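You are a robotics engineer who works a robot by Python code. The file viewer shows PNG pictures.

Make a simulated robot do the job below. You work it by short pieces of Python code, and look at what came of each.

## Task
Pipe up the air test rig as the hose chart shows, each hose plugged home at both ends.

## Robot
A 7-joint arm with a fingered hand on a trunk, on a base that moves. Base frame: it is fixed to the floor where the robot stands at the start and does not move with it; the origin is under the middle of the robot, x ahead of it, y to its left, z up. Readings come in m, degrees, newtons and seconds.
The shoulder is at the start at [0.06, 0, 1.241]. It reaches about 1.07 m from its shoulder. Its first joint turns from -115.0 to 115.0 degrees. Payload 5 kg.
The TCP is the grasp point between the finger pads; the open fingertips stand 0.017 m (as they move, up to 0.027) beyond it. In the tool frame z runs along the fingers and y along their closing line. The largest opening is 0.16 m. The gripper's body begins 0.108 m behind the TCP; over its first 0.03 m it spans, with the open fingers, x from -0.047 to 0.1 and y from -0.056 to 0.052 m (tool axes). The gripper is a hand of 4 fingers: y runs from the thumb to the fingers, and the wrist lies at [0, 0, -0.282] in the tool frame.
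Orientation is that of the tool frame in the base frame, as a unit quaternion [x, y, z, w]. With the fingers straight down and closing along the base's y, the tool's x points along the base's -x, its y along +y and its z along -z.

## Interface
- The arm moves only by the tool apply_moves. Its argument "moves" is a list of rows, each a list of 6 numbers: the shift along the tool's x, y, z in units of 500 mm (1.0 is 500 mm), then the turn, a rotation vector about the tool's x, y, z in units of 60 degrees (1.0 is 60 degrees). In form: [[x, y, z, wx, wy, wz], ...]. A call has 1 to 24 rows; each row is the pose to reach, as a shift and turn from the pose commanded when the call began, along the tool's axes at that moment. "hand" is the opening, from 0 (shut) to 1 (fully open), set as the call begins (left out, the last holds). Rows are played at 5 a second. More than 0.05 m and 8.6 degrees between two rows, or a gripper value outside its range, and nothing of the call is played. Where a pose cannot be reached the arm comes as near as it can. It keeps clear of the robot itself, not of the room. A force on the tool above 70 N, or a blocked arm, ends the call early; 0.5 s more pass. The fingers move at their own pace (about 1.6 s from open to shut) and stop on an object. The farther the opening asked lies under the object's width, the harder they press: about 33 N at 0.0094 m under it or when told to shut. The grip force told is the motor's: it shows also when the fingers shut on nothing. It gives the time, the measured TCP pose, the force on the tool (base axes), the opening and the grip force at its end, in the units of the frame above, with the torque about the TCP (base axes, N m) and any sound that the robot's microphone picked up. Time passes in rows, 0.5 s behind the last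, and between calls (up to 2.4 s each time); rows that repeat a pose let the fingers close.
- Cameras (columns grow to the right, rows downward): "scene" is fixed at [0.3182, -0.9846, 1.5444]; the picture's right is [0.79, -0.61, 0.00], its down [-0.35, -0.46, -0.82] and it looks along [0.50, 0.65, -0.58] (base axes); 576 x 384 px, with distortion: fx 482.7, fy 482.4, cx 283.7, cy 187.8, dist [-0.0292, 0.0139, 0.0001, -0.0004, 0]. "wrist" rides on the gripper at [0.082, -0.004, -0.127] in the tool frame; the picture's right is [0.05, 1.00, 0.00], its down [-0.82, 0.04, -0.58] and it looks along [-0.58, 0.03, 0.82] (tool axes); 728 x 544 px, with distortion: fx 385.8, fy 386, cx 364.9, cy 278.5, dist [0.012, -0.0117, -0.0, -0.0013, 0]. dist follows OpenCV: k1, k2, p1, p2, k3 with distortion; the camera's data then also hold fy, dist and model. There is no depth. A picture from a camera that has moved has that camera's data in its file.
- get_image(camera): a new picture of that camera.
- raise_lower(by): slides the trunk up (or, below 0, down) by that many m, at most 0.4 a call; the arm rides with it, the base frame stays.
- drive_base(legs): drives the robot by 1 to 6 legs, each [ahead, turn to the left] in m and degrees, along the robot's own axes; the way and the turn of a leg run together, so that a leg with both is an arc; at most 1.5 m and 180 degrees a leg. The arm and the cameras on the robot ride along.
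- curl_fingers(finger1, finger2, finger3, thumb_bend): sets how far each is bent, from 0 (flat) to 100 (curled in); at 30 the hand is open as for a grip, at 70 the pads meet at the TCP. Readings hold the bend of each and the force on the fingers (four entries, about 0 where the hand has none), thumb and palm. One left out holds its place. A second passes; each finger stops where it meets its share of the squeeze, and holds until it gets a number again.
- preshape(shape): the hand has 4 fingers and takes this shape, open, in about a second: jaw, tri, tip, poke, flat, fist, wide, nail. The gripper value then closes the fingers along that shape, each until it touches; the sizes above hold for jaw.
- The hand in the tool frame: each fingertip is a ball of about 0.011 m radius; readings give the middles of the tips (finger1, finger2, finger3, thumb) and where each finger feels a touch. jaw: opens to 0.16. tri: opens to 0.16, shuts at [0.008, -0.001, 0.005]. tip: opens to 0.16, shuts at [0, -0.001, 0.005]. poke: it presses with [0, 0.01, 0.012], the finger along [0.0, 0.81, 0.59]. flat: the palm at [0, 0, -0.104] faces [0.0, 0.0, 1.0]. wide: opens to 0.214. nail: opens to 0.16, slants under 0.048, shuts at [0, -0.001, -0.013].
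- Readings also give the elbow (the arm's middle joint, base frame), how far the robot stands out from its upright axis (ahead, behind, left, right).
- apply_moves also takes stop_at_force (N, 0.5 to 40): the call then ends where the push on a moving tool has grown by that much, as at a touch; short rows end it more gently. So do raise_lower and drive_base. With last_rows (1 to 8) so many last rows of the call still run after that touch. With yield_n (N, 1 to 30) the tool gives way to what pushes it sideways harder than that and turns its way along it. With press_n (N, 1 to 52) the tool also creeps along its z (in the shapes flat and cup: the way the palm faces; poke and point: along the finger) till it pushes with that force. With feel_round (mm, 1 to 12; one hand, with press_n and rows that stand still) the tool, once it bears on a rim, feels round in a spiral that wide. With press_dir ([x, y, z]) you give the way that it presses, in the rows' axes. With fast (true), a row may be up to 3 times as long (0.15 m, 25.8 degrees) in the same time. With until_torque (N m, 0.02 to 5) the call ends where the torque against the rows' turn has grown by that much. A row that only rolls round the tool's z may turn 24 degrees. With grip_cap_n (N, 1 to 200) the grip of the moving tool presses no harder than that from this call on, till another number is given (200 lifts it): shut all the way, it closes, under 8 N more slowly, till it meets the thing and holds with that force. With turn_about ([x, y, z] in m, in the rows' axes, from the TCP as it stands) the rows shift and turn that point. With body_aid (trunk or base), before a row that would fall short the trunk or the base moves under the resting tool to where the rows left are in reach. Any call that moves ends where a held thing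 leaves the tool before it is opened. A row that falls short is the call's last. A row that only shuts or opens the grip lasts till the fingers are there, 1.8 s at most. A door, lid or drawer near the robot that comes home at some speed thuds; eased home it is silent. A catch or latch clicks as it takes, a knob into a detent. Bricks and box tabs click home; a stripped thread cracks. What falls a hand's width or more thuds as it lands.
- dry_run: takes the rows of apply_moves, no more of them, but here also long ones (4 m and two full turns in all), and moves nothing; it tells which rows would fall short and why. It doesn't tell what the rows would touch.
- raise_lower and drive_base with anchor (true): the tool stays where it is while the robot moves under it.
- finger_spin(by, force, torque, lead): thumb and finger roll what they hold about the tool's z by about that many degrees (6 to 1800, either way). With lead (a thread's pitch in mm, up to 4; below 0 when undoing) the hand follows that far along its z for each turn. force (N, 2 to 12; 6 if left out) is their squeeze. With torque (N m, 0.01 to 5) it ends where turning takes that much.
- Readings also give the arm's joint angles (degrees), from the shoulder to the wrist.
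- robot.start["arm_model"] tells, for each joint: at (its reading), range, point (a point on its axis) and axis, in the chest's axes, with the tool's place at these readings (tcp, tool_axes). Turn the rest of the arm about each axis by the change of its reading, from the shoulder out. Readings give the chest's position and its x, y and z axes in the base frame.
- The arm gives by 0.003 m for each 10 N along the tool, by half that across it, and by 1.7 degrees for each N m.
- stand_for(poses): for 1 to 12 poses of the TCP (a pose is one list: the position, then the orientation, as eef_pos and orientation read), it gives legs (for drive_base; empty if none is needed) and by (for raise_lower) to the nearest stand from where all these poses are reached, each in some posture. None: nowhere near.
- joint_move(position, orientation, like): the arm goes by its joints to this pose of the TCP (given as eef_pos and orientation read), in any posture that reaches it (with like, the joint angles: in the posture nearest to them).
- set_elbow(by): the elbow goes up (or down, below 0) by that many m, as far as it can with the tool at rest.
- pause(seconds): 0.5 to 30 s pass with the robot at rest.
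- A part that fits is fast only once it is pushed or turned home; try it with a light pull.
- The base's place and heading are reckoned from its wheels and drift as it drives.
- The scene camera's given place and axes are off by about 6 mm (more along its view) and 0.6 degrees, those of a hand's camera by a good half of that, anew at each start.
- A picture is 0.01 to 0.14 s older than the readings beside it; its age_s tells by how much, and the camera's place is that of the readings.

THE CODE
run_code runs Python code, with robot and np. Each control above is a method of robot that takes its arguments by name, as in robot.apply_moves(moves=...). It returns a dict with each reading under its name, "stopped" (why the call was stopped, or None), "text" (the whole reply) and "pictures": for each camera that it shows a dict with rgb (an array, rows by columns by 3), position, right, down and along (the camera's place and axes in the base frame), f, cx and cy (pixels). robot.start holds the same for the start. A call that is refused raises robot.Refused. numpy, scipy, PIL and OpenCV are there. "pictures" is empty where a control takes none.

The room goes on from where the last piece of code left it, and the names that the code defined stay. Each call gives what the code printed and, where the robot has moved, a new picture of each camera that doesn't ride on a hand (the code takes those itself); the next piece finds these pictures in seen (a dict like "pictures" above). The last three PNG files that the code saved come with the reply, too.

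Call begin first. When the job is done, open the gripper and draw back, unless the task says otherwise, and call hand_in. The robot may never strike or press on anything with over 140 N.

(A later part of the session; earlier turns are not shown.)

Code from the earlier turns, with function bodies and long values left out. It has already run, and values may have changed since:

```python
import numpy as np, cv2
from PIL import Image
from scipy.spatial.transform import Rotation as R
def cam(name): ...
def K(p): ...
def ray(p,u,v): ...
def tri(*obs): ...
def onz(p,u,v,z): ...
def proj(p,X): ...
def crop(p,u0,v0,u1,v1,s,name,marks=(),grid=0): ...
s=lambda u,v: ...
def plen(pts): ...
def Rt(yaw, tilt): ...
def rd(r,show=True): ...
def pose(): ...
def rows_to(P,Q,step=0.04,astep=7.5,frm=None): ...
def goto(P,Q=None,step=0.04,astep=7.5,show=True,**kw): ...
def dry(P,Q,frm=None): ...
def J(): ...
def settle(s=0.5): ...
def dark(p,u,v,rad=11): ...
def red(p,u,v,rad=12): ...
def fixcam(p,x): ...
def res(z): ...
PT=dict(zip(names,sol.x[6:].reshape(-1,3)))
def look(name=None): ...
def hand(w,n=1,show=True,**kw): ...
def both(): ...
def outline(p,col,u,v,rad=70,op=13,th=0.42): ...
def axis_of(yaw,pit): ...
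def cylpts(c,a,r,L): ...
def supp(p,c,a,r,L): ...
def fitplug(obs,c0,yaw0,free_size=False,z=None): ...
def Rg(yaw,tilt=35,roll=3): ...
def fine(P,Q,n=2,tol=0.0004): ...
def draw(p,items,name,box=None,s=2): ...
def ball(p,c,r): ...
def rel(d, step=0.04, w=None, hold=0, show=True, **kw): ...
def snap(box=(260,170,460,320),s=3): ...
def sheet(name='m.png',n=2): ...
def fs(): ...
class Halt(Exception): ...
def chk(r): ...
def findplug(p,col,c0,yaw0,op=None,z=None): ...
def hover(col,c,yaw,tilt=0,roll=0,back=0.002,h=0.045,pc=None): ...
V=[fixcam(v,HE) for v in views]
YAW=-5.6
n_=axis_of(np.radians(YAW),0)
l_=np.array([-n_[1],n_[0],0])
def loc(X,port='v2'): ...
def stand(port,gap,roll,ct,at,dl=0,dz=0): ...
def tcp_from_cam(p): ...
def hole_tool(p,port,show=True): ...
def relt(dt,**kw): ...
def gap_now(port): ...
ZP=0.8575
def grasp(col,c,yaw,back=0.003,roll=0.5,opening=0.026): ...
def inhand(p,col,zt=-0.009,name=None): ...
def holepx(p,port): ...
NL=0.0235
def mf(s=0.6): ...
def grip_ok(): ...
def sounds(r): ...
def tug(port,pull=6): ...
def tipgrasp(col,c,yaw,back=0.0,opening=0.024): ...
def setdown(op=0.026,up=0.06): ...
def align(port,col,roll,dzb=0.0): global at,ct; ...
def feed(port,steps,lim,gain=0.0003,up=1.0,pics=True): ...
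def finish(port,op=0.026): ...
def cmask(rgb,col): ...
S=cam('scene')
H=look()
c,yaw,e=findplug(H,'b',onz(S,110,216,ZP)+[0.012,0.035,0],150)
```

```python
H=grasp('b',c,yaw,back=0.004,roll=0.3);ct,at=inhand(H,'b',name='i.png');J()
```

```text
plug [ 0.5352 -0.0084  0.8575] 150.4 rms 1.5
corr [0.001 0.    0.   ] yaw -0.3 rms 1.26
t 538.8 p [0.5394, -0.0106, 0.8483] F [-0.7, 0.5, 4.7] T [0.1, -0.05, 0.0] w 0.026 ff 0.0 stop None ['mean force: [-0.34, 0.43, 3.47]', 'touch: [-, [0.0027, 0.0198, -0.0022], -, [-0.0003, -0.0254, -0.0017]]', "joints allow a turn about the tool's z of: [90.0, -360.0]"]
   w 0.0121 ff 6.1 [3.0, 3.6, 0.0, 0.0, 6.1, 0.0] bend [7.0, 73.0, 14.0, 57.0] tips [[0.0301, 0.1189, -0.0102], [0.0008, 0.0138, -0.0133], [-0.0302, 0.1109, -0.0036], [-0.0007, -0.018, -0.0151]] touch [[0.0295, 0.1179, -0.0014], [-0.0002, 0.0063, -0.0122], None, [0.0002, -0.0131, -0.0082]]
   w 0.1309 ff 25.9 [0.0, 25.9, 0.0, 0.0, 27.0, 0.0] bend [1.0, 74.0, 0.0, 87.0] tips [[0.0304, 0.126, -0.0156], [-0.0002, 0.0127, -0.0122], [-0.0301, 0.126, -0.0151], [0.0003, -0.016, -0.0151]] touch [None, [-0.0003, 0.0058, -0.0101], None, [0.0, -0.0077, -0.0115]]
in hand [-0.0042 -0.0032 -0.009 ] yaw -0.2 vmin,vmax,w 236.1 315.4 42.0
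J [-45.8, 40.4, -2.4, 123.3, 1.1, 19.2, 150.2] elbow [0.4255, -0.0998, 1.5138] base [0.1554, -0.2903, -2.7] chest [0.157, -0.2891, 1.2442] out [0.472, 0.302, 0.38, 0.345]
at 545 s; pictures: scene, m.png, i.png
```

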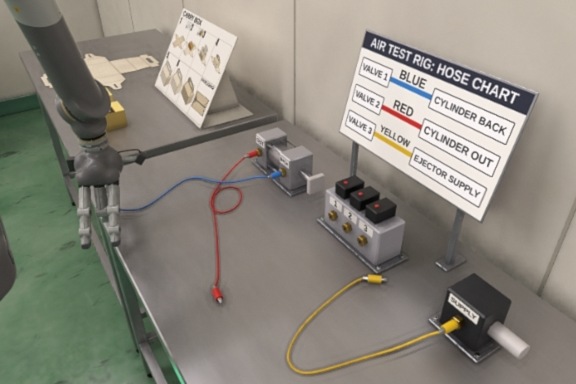

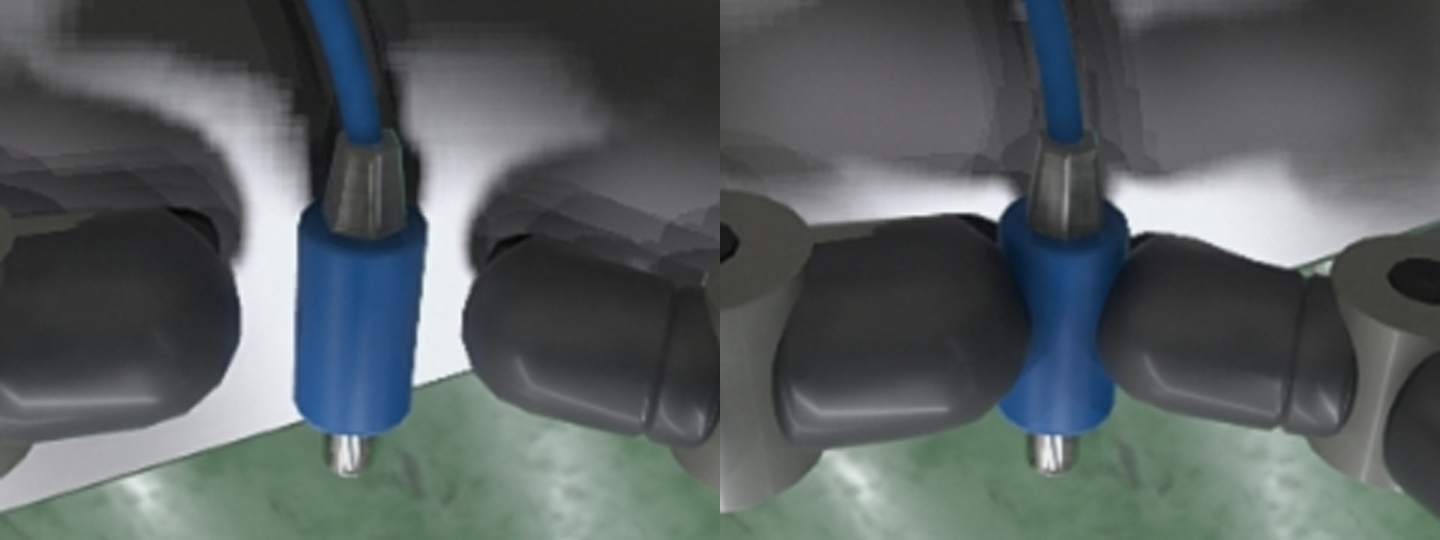

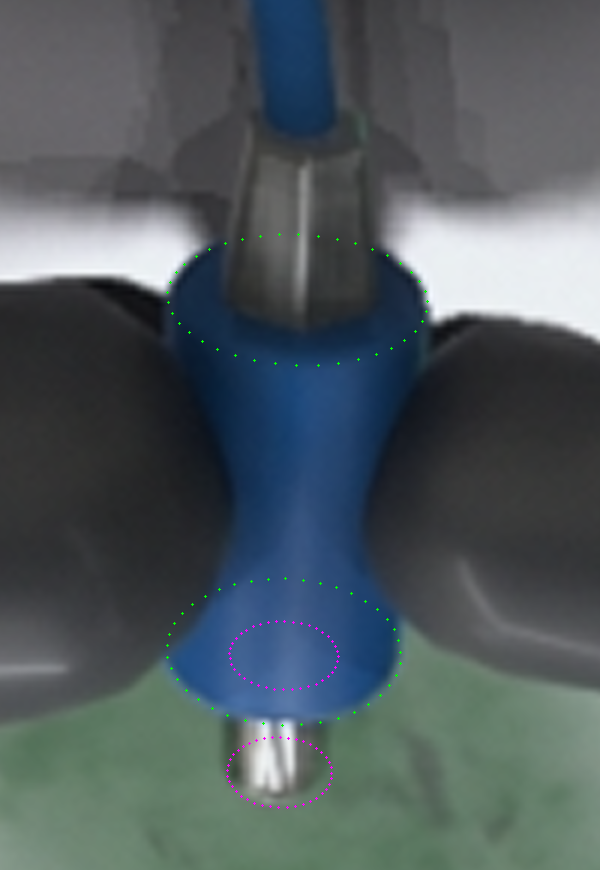

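```python
print('rod plate top',loc(tri((V[6],206,320),(V[7],209,320),(V[8],224,352))[0],'v1'))
DY=0.0
def stand(port,gap,roll,ct,at,dl=0,dz=0):
    Q=Rg(YAW+DY,0,roll)*R.from_euler('z',-np.arctan2(-at[1],-at[0]))
    return PT[port]-n_*gap+l_*dl+[0,0,dz]-Q.apply(ct+at*NL),Q
DY=-1.0
chk(rel([0.01,-0.005,0.05],step=0.02,show=False))
chk(goto([0.565,-0.13,0.98],Rg(-150,0,0),step=0.015,astep=5))
chk(goto([0.60,-0.28,1.0],Rg(-95,0,0),step=0.015,astep=5))
chk(goto([0.71,-0.40,1.0],Rg(-40,0,0),step=0.015,astep=5));settle();Image.fromarray(cam('scene')['rgb']).save('s.png')
chk(goto([0.79,-0.38,0.96],Rg(YAW,0,15),step=0.015,astep=5))
P,Q=stand('v1',0.05,20,ct,at);chk(goto(P,Q,step=0.015,astep=5));settle();fs();J()
H=look();draw(H,[(np.array([PT['v1']]),(0,255,0))],'h.png',s=1);ct,at=inhand(H,'b')
```

```text
rod plate top [0.0369 0.1177 0.024 ]
t 549.3 p [0.5676, -0.1314, 0.981] F [-0.3, 0.6, 0.6] T [0.02, 0.0, 0.0] w 0.1309 ff 25.9 stop None ['touch: [-, [0.0004, 0.0061, -0.01], -, [-0.0001, -0.0074, -0.0118]]', "joints allow a turn about the tool's z of: [200.0, -290.0]"]
t 551.8 p [0.5978, -0.2807, 0.9986] F [0.2, -0.9, 0.3] T [0.0, 0.03, 0.02] w 0.1309 ff 26.8 stop None ['touch: [-, [0.0, 0.0063, -0.0093], -, [0.0006, -0.0081, -0.0123]]', "joints allow a turn about the tool's z of: [280.0, -210.0]"]
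t 554.7 p [0.7101, -0.3987, 1.0019] F [0.2, -0.1, -0.7] T [0.01, 0.0, 0.0] w 0.1308 ff 26.0 stop None ['touch: [-, [0.0003, 0.0062, -0.0098], -, [-0.0005, -0.008, -0.0117]]', "joints allow a turn about the tool's z of: [350.0, -130.0]"]
t 557.3 p [0.7904, -0.3801, 0.959] F [0.2, -1.0, -0.9] T [0.03, 0.0, 0.01] w 0.1308 ff 26.6 stop None ['touch: [-, [-0.0002, 0.0065, -0.0097], -, [-0.0002, -0.0083, -0.0121]]', "joints allow a turn about the tool's z of: [360.0, -90.0]"]
t 558.9 p [0.8292, -0.3538, 0.8959] F [-1.0, 0.1, -0.2] T [0.04, 0.01, -0.02] w 0.1308 ff 26.5 stop None ['touch: [-, [-0.0005, 0.0062, -0.0102], -, [0.0002, -0.0084, -0.0125]]', "joints allow a turn about the tool's z of: [350.0, -80.0]"]
   w 0.1308 ff 26.4 [0.0, 25.8, 0.0, 0.0, 26.9, 0.1] bend [1.0, 74.0, 0.0, 87.0] tips [[0.0304, 0.126, -0.0156], [-0.0003, 0.0119, -0.0123], [-0.0301, 0.126, -0.0151], [0.0003, -0.016, -0.0151]] touch [None, [0.0001, 0.0062, -0.0102], None, [-0.0003, -0.0089, -0.0115]]
J [38.9, 63.6, 41.5, 85.3, -38.3, 53.3, -98.1] elbow [0.5033, -0.5108, 1.3913] base [0.1554, -0.2903, -2.7] chest [0.157, -0.2894, 1.2444] out [0.724, 0.302, 0.345, 0.345]
in hand [-0.0038 -0.0031 -0.009 ] yaw -0.3 vmin,vmax,w 234.4 314.4 44.8
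at 559 s; pictures: scene, s.png, h.png
```

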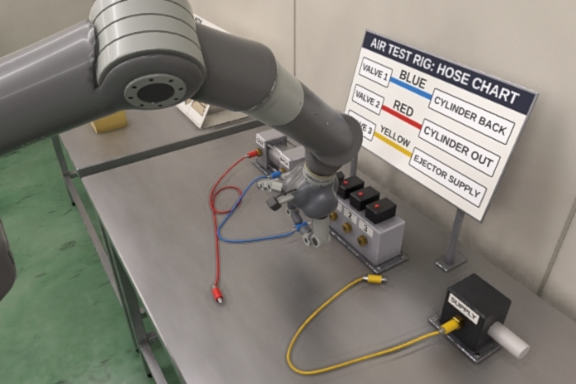

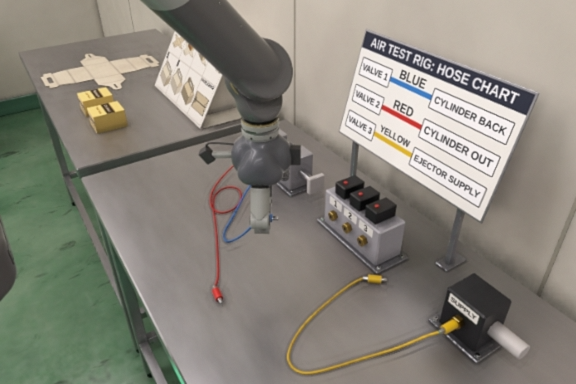

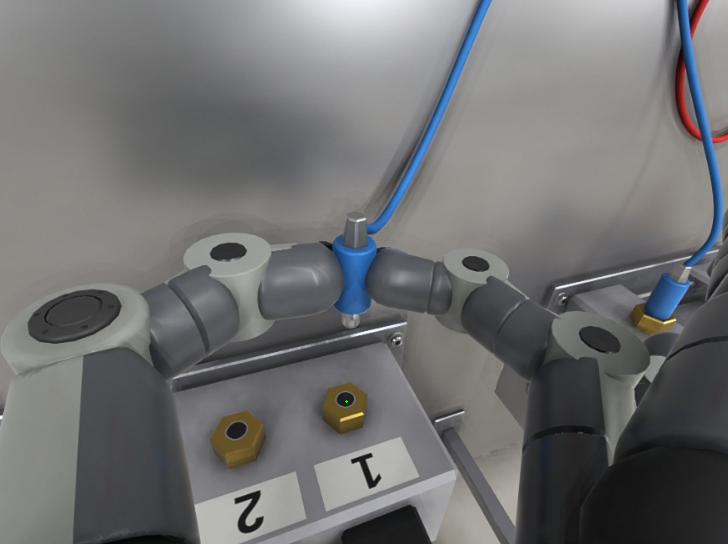

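```python
d=align('v1','b',20,dzb=0.0008);sheet(n=3);fs()
```

```text
in hand [-0.0037 -0.0031 -0.009 ] yaw -0.5 vmin,vmax,w 234.4 314.4 44.8
hole px [352.7 353.2] pred [352.8 355.7] tool pred [-0.0463 -0.0011 -0.0091] on ray [-0.0455 -0.0018 -0.0083]
  off [-0.0182  0.001   0.0007]
in hand [-0.0037 -0.003  -0.009 ] yaw -0.4 vmin,vmax,w 234.4 314.4 44.5
hole px [351.4 340.9] pred [353.1 339.6] tool pred [-0.037  -0.0019 -0.0092] on ray [-0.0372 -0.0027 -0.0094]
  off [-0.0099  0.0002 -0.0004]
in hand [-0.0037 -0.003  -0.009 ] yaw -0.4 vmin,vmax,w 234.4 314.4 44.5
hole px [348.7 331.9] pred [351.3 330.6] tool pred [-0.0315 -0.0034 -0.0096] on ray [-0.0318 -0.0039 -0.0098]
  off [-0.0045 -0.001  -0.0008]
   w 0.1308 ff 26.4 [0.1, 25.8, 0.0, 0.0, 26.9, 0.0] bend [1.0, 74.0, 0.0, 87.0] tips [[0.0304, 0.126, -0.0156], [-0.0003, 0.0119, -0.0123], [-0.0301, 0.126, -0.0151], [0.0003, -0.016, -0.0151]] touch [None, [-0.0004, 0.0057, -0.0098], None, [-0.0001, -0.0074, -0.0122]]
at 564 s; pictures: scene, m.png
```

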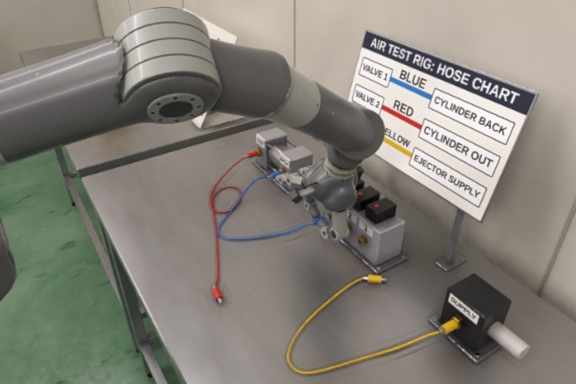

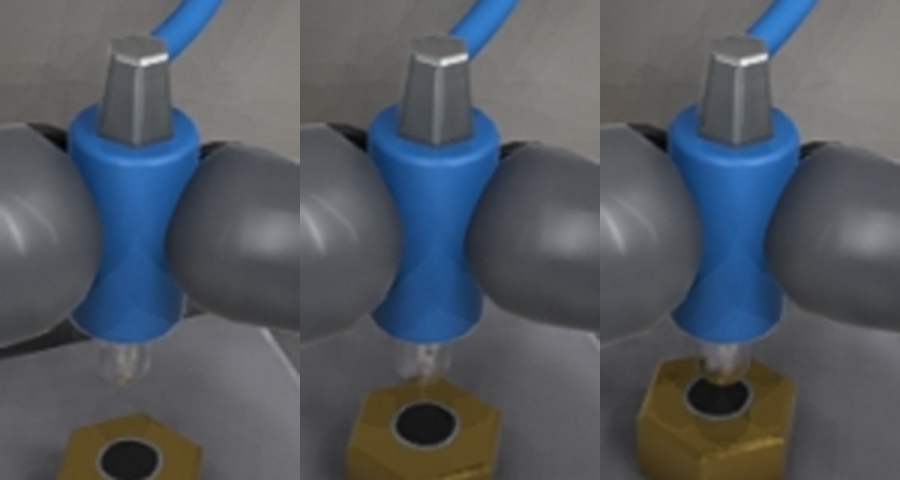

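```python
relt([-0.002,-0.0004,0.001],show=False,hold=1)
try:snd=feed('v1',[0.0015,0.0015]+[0.001]*20,21.0)
finally:sheet(n=6)
fs()
```

```text
gap 0.0007 F [ 0.  -0.1  0. ] ff [0.1, 25.9, 0.0] [26.8, 0.0] [] 
gap -0.0010 F [-0.5  0.1 -0.3] ff [0.1, 25.8, 0.0] [26.7, 0.1] [] 
gap -0.0019 F [-0.  -0.3 -0.3] ff [0.1, 25.8, 0.1] [26.9, 0.0] [] 
gap -0.0024 F [-0.1  0.5 -0.5] ff [0.0, 27.5, 0.0] [25.7, 0.0] [] 
gap -0.0025 F [-0.6 -0.4 -2.3] ff [0.0, 28.1, 0.0] [26.1, 0.0] [] 
gap -0.0045 F [-1.5 -2.5 -0.6] ff [0.0, 27.3, 0.0] [27.5, 0.1] [] 
gap -0.0040 F [-3.2 -0.3  0. ] ff [0.1, 27.9, 0.1] [26.5, 0.1] [] 
gap -0.0040 F [-2.9 -0.1  0.9] ff [0.0, 28.8, 0.0] [26.5, 0.0] [] 
gap -0.0044 F [-5.  -0.3  1.9] ff [0.0, 29.3, 0.0] [27.0, 0.0] [] 
gap -0.0075 F [-4.5 -1.1  0.8] ff [0.0, 28.8, 0.1] [27.2, 0.0] [] 
gap -0.0078 F [-5.7 -0.9  0.9] ff [0.0, 28.9, 0.0] [27.1, 0.0] [] 
gap -0.0069 F [-8.1 -0.2  1.1] ff [0.1, 28.9, 0.0] [26.8, 0.0] [] 
gap -0.0071 F [-8.5 -0.2  1.5] ff [0.0, 29.1, 0.0] [26.6, 0.0] [] 
gap -0.0082 F [-12.1   0.4   1.8] ff [0.1, 29.2, 0.1] [26.4, 0.1] [] 
gap -0.0082 F [-12.2   0.2   1.4] ff [0.1, 29.2, 0.0] [26.6, 0.0] [] 
gap -0.0101 F [-14.4   0.    2. ] ff [0.0, 29.5, 0.1] [26.6, 0.0] [] 
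gap -0.0128 F [-11.9  -0.7   0.9] ff [0.0, 29.6, 0.0] [26.9, 0.1] [] 
gap -0.0120 F [-12.    0.3   1.5] ff [0.1, 29.5, 0.0] [26.6, 0.0] ['heard: snap'] 
   w 0.1297 ff 28.5 [0.1, 29.5, 0.0, 0.0, 26.6, 0.0] bend [1.0, 74.0, 0.0, 88.0] tips [[0.0304, 0.126, -0.0156], [-0.0003, 0.0119, -0.0123], [-0.0301, 0.126, -0.0151], [0.0006, -0.0158, -0.0154]] touch [None, [-0.0004, 0.0057, -0.0102], None, [-0.0001, -0.0072, -0.0122]]
at 587 s; pictures: scene, m.png
```

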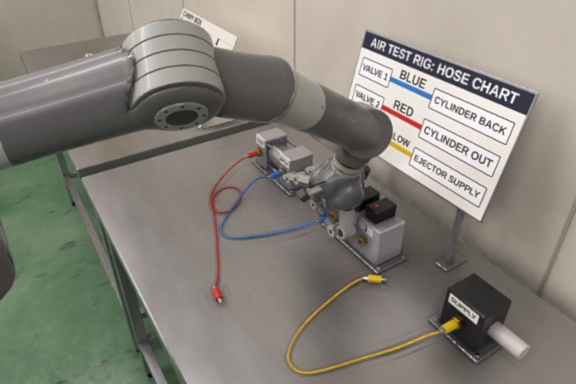

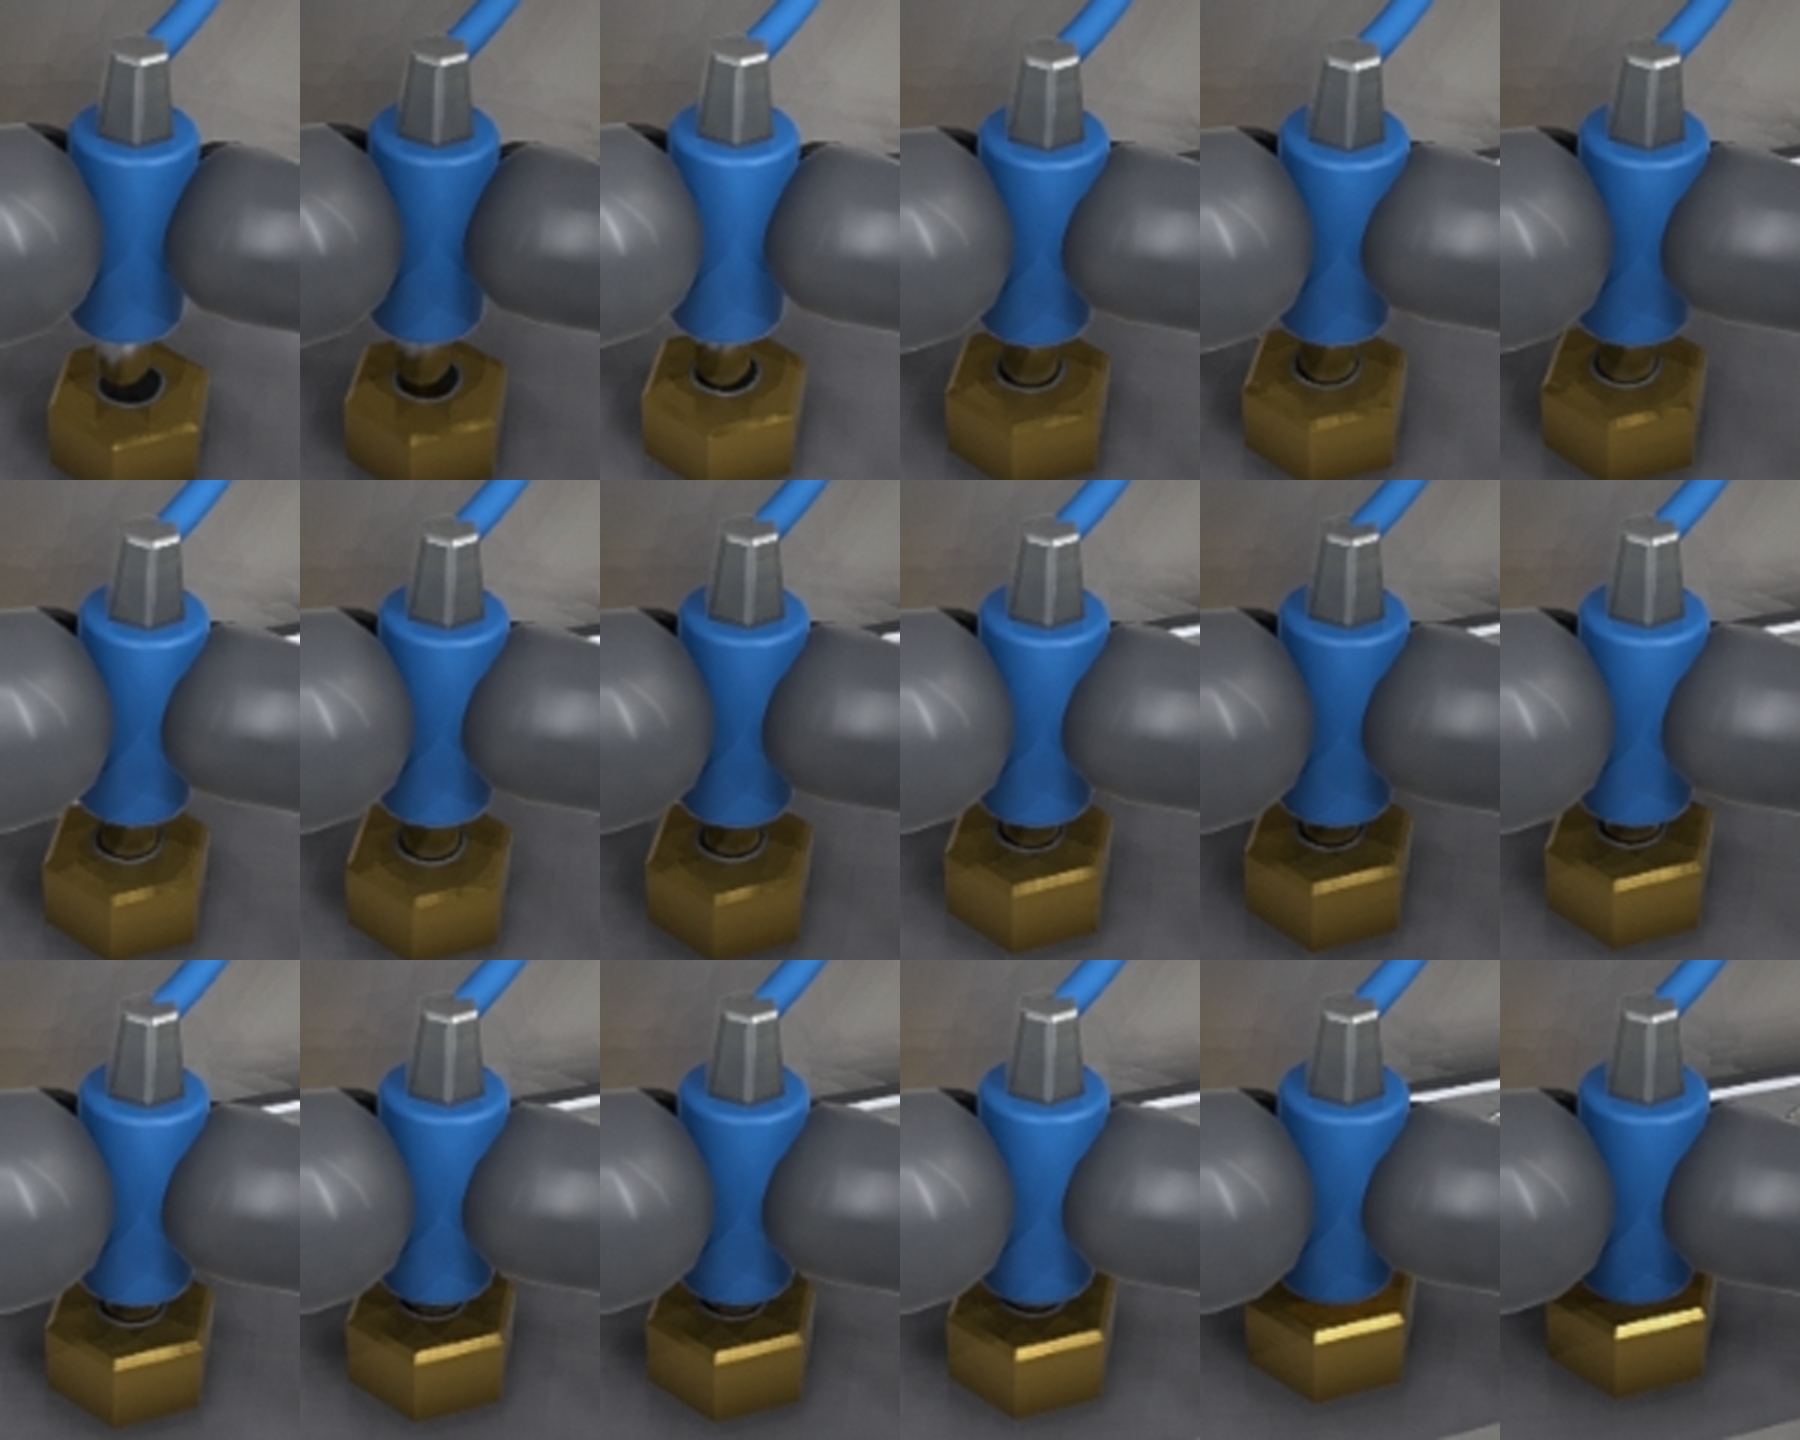

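```python
finish('v1')
chk(goto([0.74,-0.38,1.02],Rg(-40,0,0)))
chk(goto([0.61,-0.40,0.95],Rg(-105,0,0)));settle();H=look('h2.png')
```

```text
gap -0.0130 F [-11.7  -0.8   0.2] ff [0.0, 29.3, 0.0] [27.2, 0.0] [] 
gap -0.0131 F [-14.6   0.1   1.4] ff [0.0, 29.5, 0.0] [26.7, 0.1] [] 
gap -0.0131 F [-14.7   0.3   1.4] ff [0.1, 29.3, 0.0] [26.8, 0.1] [] 
pull: gap -0.0122 F [ 9.   0.3 -2.8]
rest: gap -0.0124 F [ 0.7 -0.4 -2.4]
t 606.0 p [0.8566, -0.368, 0.9641] F [0.1, -0.6, 0.6] T [0.0, 0.0, 0.02] w 0.0268 ff 0.0 stop None ["joints allow a turn about the tool's z of: [360.0, -80.0]"]
t 608.2 p [0.74, -0.3817, 1.0222] F [1.0, -1.3, -0.4] T [0.03, 0.04, 0.05] w 0.0269 ff 0.1 stop None ["joints allow a turn about the tool's z of: [350.0, -130.0]"]
t 610.4 p [0.6124, -0.4022, 0.9487] F [0.7, 0.3, -0.9] T [0.0, 0.0, -0.02] w 0.0269 ff 0.1 stop None ["joints allow a turn about the tool's z of: [280.0, -210.0]"]
at 611 s; pictures: scene, m.png, h.png, h2.png
```

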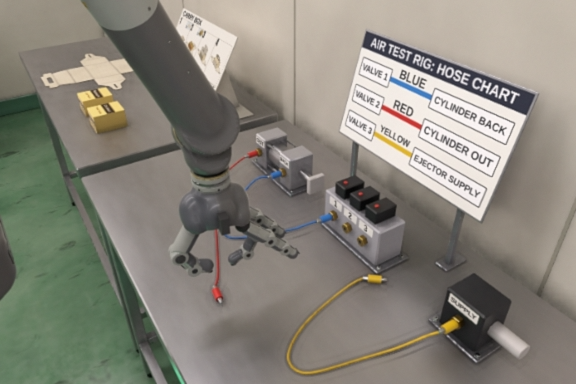

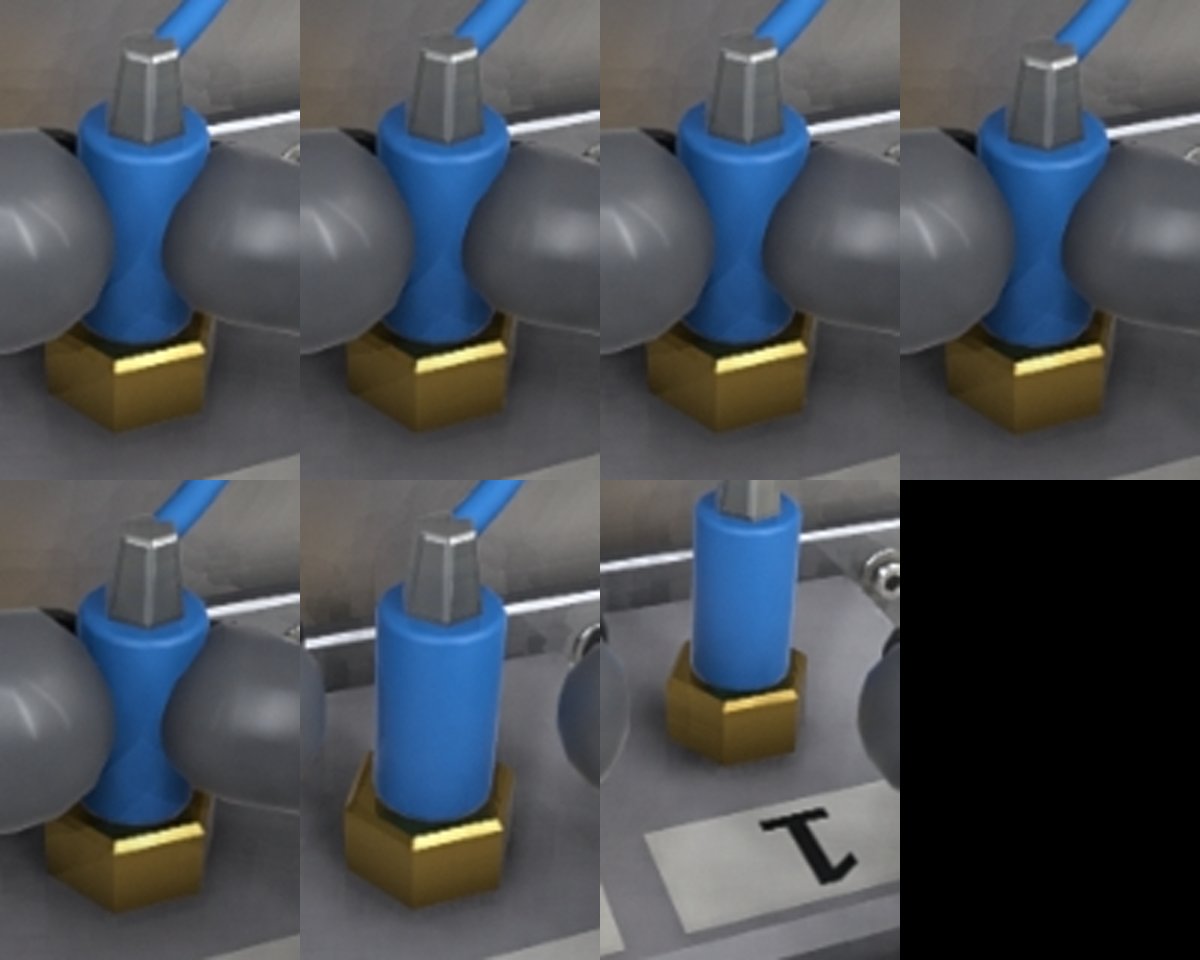

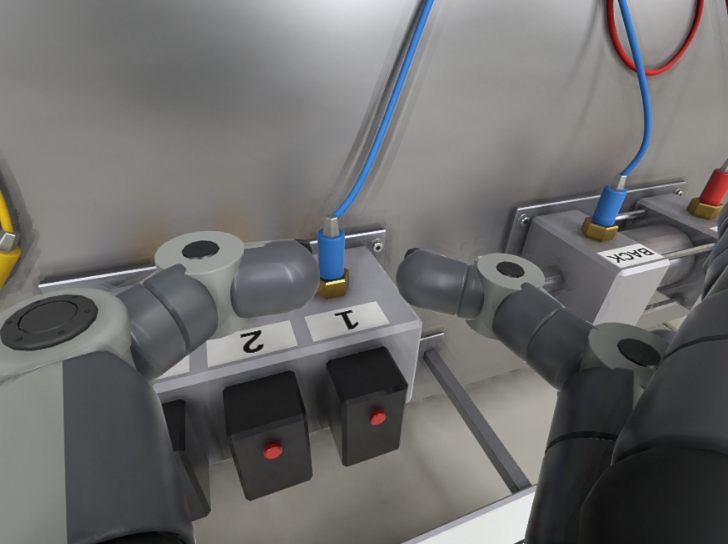

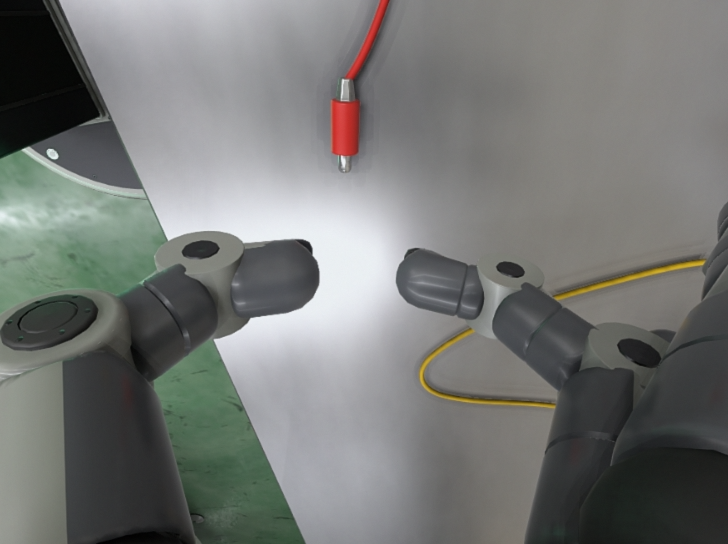

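```python
c,yaw,e=findplug(H,'r',onz(H,345,127,ZP),-103);print(c,yaw,e)
H=grasp('r',c,yaw,back=0.004,roll=0.3);ct,at=inhand(H,'r',name='i.png');J()
chk(rel([0.0,0,0.03],step=0.02,show=False))
chk(goto([0.68,-0.43,0.93],Rg(-55,0,0),step=0.012,astep=5,stop_at_force=4))
chk(goto([0.77,-0.42,0.93],Rg(YAW,0,25),step=0.012,astep=5,stop_at_force=4))
P,Q=stand('v2',0.05,31,ct,at);chk(goto(P,Q,step=0.012,astep=5,stop_at_force=4));settle();fs();J()
H=look();draw(H,[(np.array([PT['v2']]),(0,255,0))],'h.png',s=1);ct,at=inhand(H,'r')
```

```text
[ 0.6078 -0.3773  0.8575] -104.32145729618047 0.3962603815803173
plug [ 0.608  -0.3794  0.8575] -104.4 rms 1.16
corr [0.0006 0.0005 0.    ] yaw 0.3 rms 1.05
t 618.9 p [0.6136, -0.3748, 0.8488] F [-0.6, -0.3, 4.7] T [0.01, 0.03, 0.02] w 0.0258 ff 0.1 stop None ['mean force: [0.57, -0.04, 3.62]', 'touch: [-, [-0.0024, 0.0171, -0.0014], -, [-0.0007, -0.0254, -0.0012]]', "joints allow a turn about the tool's z of: [250.0, -230.0]"]
   w 0.0111 ff 6.0 [3.3, 4.0, 3.3, 0.0, 5.2, 0.1] bend [9.0, 73.0, 9.0, 57.0] tips [[0.0302, 0.1164, -0.0066], [0.0, 0.0141, -0.0132], [-0.0302, 0.1156, -0.0075], [0.0004, -0.0184, -0.0147]] touch [[0.0299, 0.1145, 0.0019], [-0.0001, 0.0049, -0.0106], [-0.0302, 0.1155, 0.0014], [0.0002, -0.0113, -0.0102]]
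   w 0.1267 ff 26.0 [0.0, 26.1, 0.0, 0.1, 26.9, 0.1] bend [3.0, 74.0, 1.0, 87.0] tips [[0.0303, 0.1212, -0.0118], [-0.0002, 0.0134, -0.0127], [-0.0294, 0.1247, -0.0159], [0.0004, -0.0166, -0.0156]] touch [None, [0.0003, 0.0062, -0.0116], None, [0.0008, -0.008, -0.0118]]
in hand [-0.0055 -0.0033 -0.009 ] yaw -0.1 vmin,vmax,w 238.1 317.9 44.8
J [16.3, 39.8, 7.7, 127.4, -23.9, 15.8, 16.4] elbow [0.4822, -0.376, 1.5185] base [0.1554, -0.2903, -2.7] chest [0.1579, -0.2883, 1.2435] out [0.602, 0.302, 0.345, 0.345]
t 630.8 p [0.6768, -0.4326, 0.9297] F [0.6, 0.3, 0.1] T [0.01, -0.03, -0.03] w 0.1266 ff 26.5 stop None ['touch: [-, [0.0002, 0.0056, -0.0107], -, [0.0004, -0.0084, -0.0117]]', "joints allow a turn about the tool's z of: [320.0, -150.0]"]
t 635.0 p [0.7707, -0.4164, 0.9301] F [-0.4, -0.4, 0.6] T [0.0, -0.02, 0.01] w 0.1266 ff 26.1 stop None ['touch: [-, [0.0005, 0.0061, -0.0106], -, [-0.0001, -0.0078, -0.0117]]', "joints allow a turn about the tool's z of: [360.0, -70.0]"]
t 638.0 p [0.8221, -0.404, 0.8951] F [-0.9, -0.2, -0.8] T [0.05, 0.0, 0.0] w 0.1266 ff 26.3 stop None ['touch: [-, [-0.0003, 0.0067, -0.0113], -, [0.0004, -0.008, -0.0125]]', "joints allow a turn about the tool's z of: [360.0, -70.0]"]
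   w 0.1266 ff 26.3 [0.0, 26.1, 0.0, 0.0, 27.0, 0.1] bend [3.0, 74.0, 1.0, 87.0] tips [[0.0303, 0.1212, -0.0118], [-0.0002, 0.0134, -0.0127], [-0.0294, 0.1247, -0.0159], [0.0004, -0.0166, -0.0156]] touch [None, [0.0001, 0.0061, -0.011], None, [0.0, -0.0075, -0.0121]]
J [50.7, 73.0, 50.3, 79.2, -40.4, 62.5, -112.0] elbow [0.4637, -0.5806, 1.3398] base [0.1554, -0.2903, -2.7] chest [0.1583, -0.2896, 1.247] out [0.721, 0.302, 0.345, 0.357]
in hand [-0.0052 -0.0031 -0.009 ] yaw 0.3 vmin,vmax,w 237.1 317.4 44.8
at 638 s; pictures: scene, m.png, i.png, h.png
```

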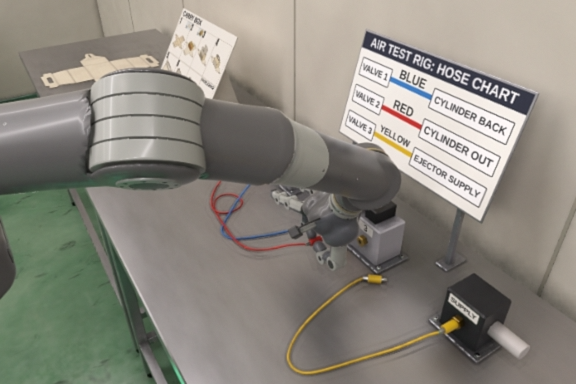

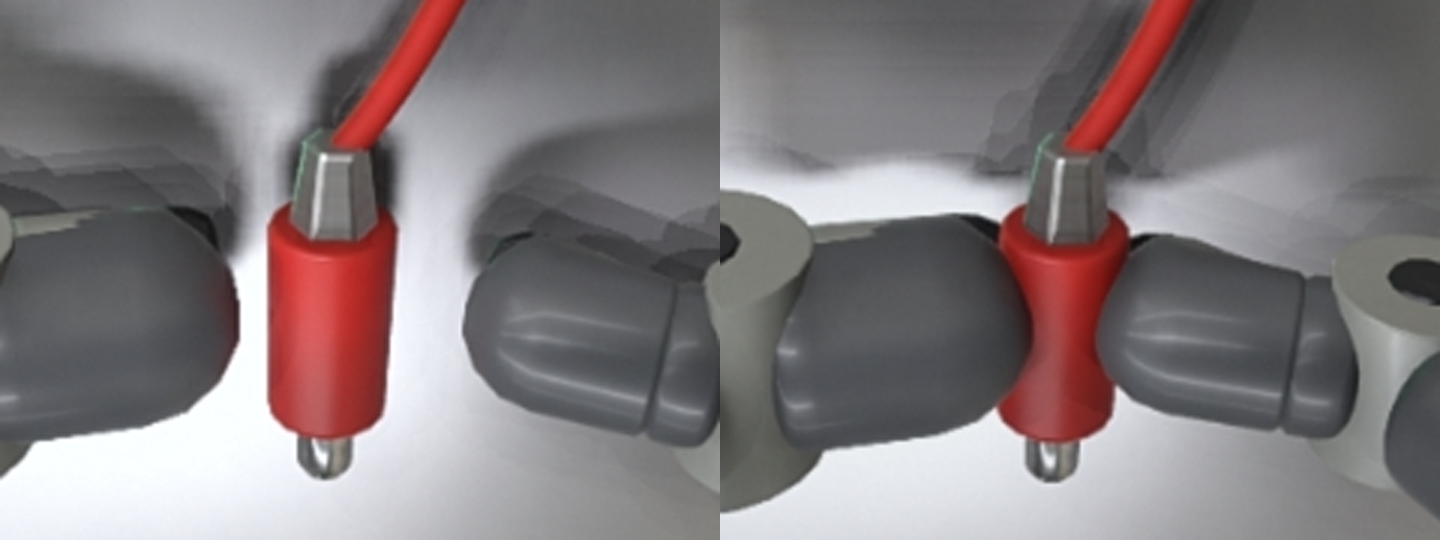

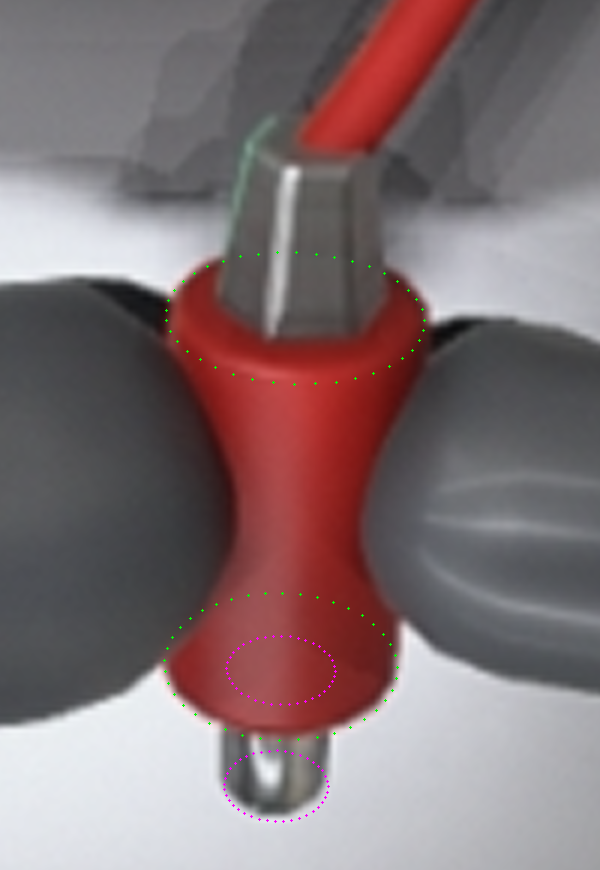

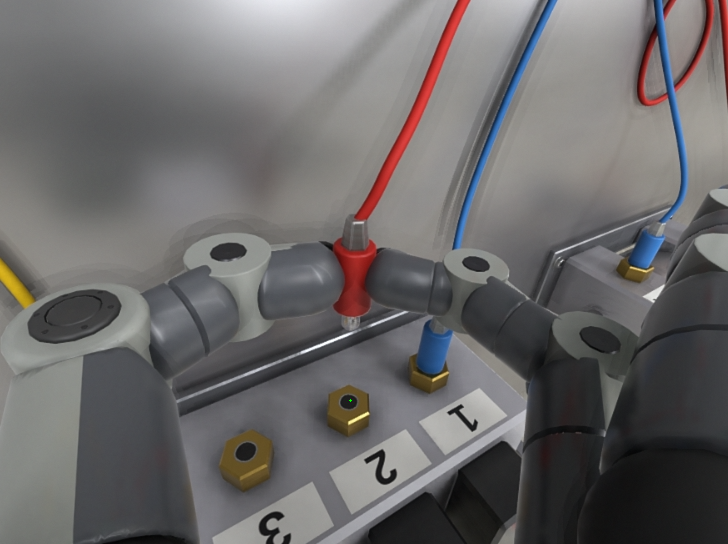

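```python
DY=0.0
d=align('v2','r',32,dzb=0.0005);sheet(n=3);fs()
```

```text
in hand [-0.005  -0.0031 -0.009 ] yaw 0.5 vmin,vmax,w 237.4 316.9 44.5
hole px [347.3 353.1] pred [348.7 350.5] tool pred [-0.0437 -0.0034 -0.0086] on ray [-0.0444 -0.0041 -0.0093]
  off [-0.0159 -0.0008 -0.0003]
in hand [-0.005  -0.0031 -0.009 ] yaw 0.4 vmin,vmax,w 237.4 316.9 44.5
hole px [349.7 343.8] pred [351.1 344.2] tool pred [-0.0387 -0.0028 -0.0095] on ray [-0.0387 -0.0033 -0.0095]
  off [-0.0102 -0.     -0.0005]
in hand [-0.005  -0.0031 -0.009 ] yaw 0.4 vmin,vmax,w 237.1 316.9 44.8
hole px [348.1 333.5] pred [352.5 331.4] tool pred [-0.0319 -0.0032 -0.0095] on ray [-0.0324 -0.0041 -0.01  ]
  off [-0.004  -0.0008 -0.001 ]
   w 0.1267 ff 26.8 [0.1, 26.0, 0.0, 0.0, 26.9, 0.1] bend [3.0, 74.0, 1.0, 87.0] tips [[0.0303, 0.1212, -0.0118], [-0.0003, 0.0117, -0.0129], [-0.0294, 0.1247, -0.0159], [0.0004, -0.0166, -0.0156]] touch [None, [-0.0001, 0.0065, -0.0111], None, [-0.0002, -0.0073, -0.0125]]
at 644 s; pictures: scene, m.png
```

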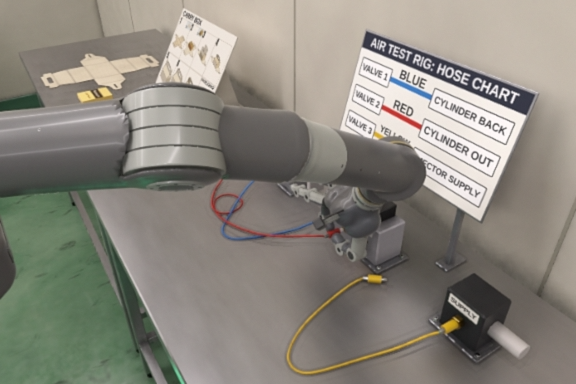

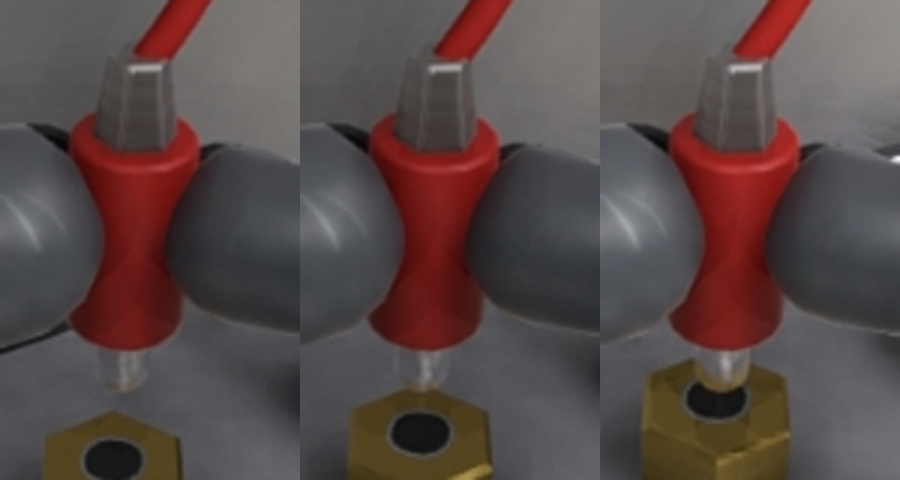

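```python
relt([-0.002,-0.0005,0.0002],show=False,hold=1)
try:snd=feed('v2',[0.0015,0.0015]+[0.001]*20,21.0)
finally:sheet(n=6)
fs()
```

```text
gap 0.0003 F [-0.1 -0.1 -0.3] ff [0.1, 26.0, 0.0] [26.8, 0.0] [] 
gap -0.0024 F [ 0.2  0.1 -0.2] ff [0.1, 26.1, 0.0] [26.8, 0.1] [] 
gap -0.0032 F [-0.1 -0.2 -0.2] ff [0.0, 26.1, 0.0] [26.8, 0.0] [] 
gap -0.0033 F [-0.  -0.4 -0.2] ff [0.0, 26.0, 0.0] [26.8, 0.0] [] 
gap -0.0039 F [ 0.2  0.4 -0.4] ff [0.1, 26.2, 0.0] [25.9, 0.1] [] 
gap -0.0043 F [-1.8  1.1 -0.1] ff [0.0, 27.1, 0.0] [25.4, 0.0] [] 
gap -0.0045 F [-3.   1.5 -0.4] ff [0.1, 27.6, 0.1] [25.1, 0.0] [] 
gap -0.0056 F [-5.2 -0.   0.2] ff [0.0, 27.0, 0.0] [26.4, 0.0] [] 
gap -0.0056 F [-4.9 -0.3 -0.1] ff [0.0, 27.0, 0.0] [26.4, 0.0] [] 
gap -0.0081 F [-4.4 -0.9  0.2] ff [0.0, 26.9, 0.0] [26.9, 0.0] [] 
gap -0.0086 F [-6.4 -1.4  0.4] ff [0.0, 27.2, 0.0] [27.0, 0.0] [] 
gap -0.0080 F [-8.6 -0.7 -0.4] ff [0.0, 27.3, 0.1] [27.3, 0.1] [] 
gap -0.0085 F [-10.1  -0.1   1.4] ff [0.0, 27.7, 0.0] [26.6, 0.1] [] 
gap -0.0085 F [-10.3  -0.2   1.4] ff [0.1, 27.9, 0.1] [26.7, 0.1] [] 
gap -0.0103 F [-13.3  -0.3   3. ] ff [0.1, 29.0, 0.1] [27.1, 0.0] [] 
gap -0.0101 F [-15.5  -0.2   2.4] ff [0.1, 29.1, 0.0] [27.0, 0.0] [] 
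gap -0.0132 F [-11.8  -0.3   1.6] ff [0.1, 28.9, 0.2] [27.0, 0.0] [] 
gap -0.0129 F [-12.3   0.8   0.1] ff [0.1, 29.0, 0.3] [26.9, 0.0] ['heard: snap'] 
   w 0.1276 ff 27.8 [0.1, 29.0, 0.3, 0.1, 26.9, 0.0] bend [2.0, 74.0, 1.0, 88.0] tips [[0.0299, 0.1228, -0.0132], [-0.0003, 0.0117, -0.0129], [-0.03, 0.1265, -0.0152], [0.0, -0.0163, -0.0153]] touch [None, [-0.0013, 0.0049, -0.0087], None, [-0.0004, -0.0081, -0.011]]
at 665 s; pictures: scene, m.png
```

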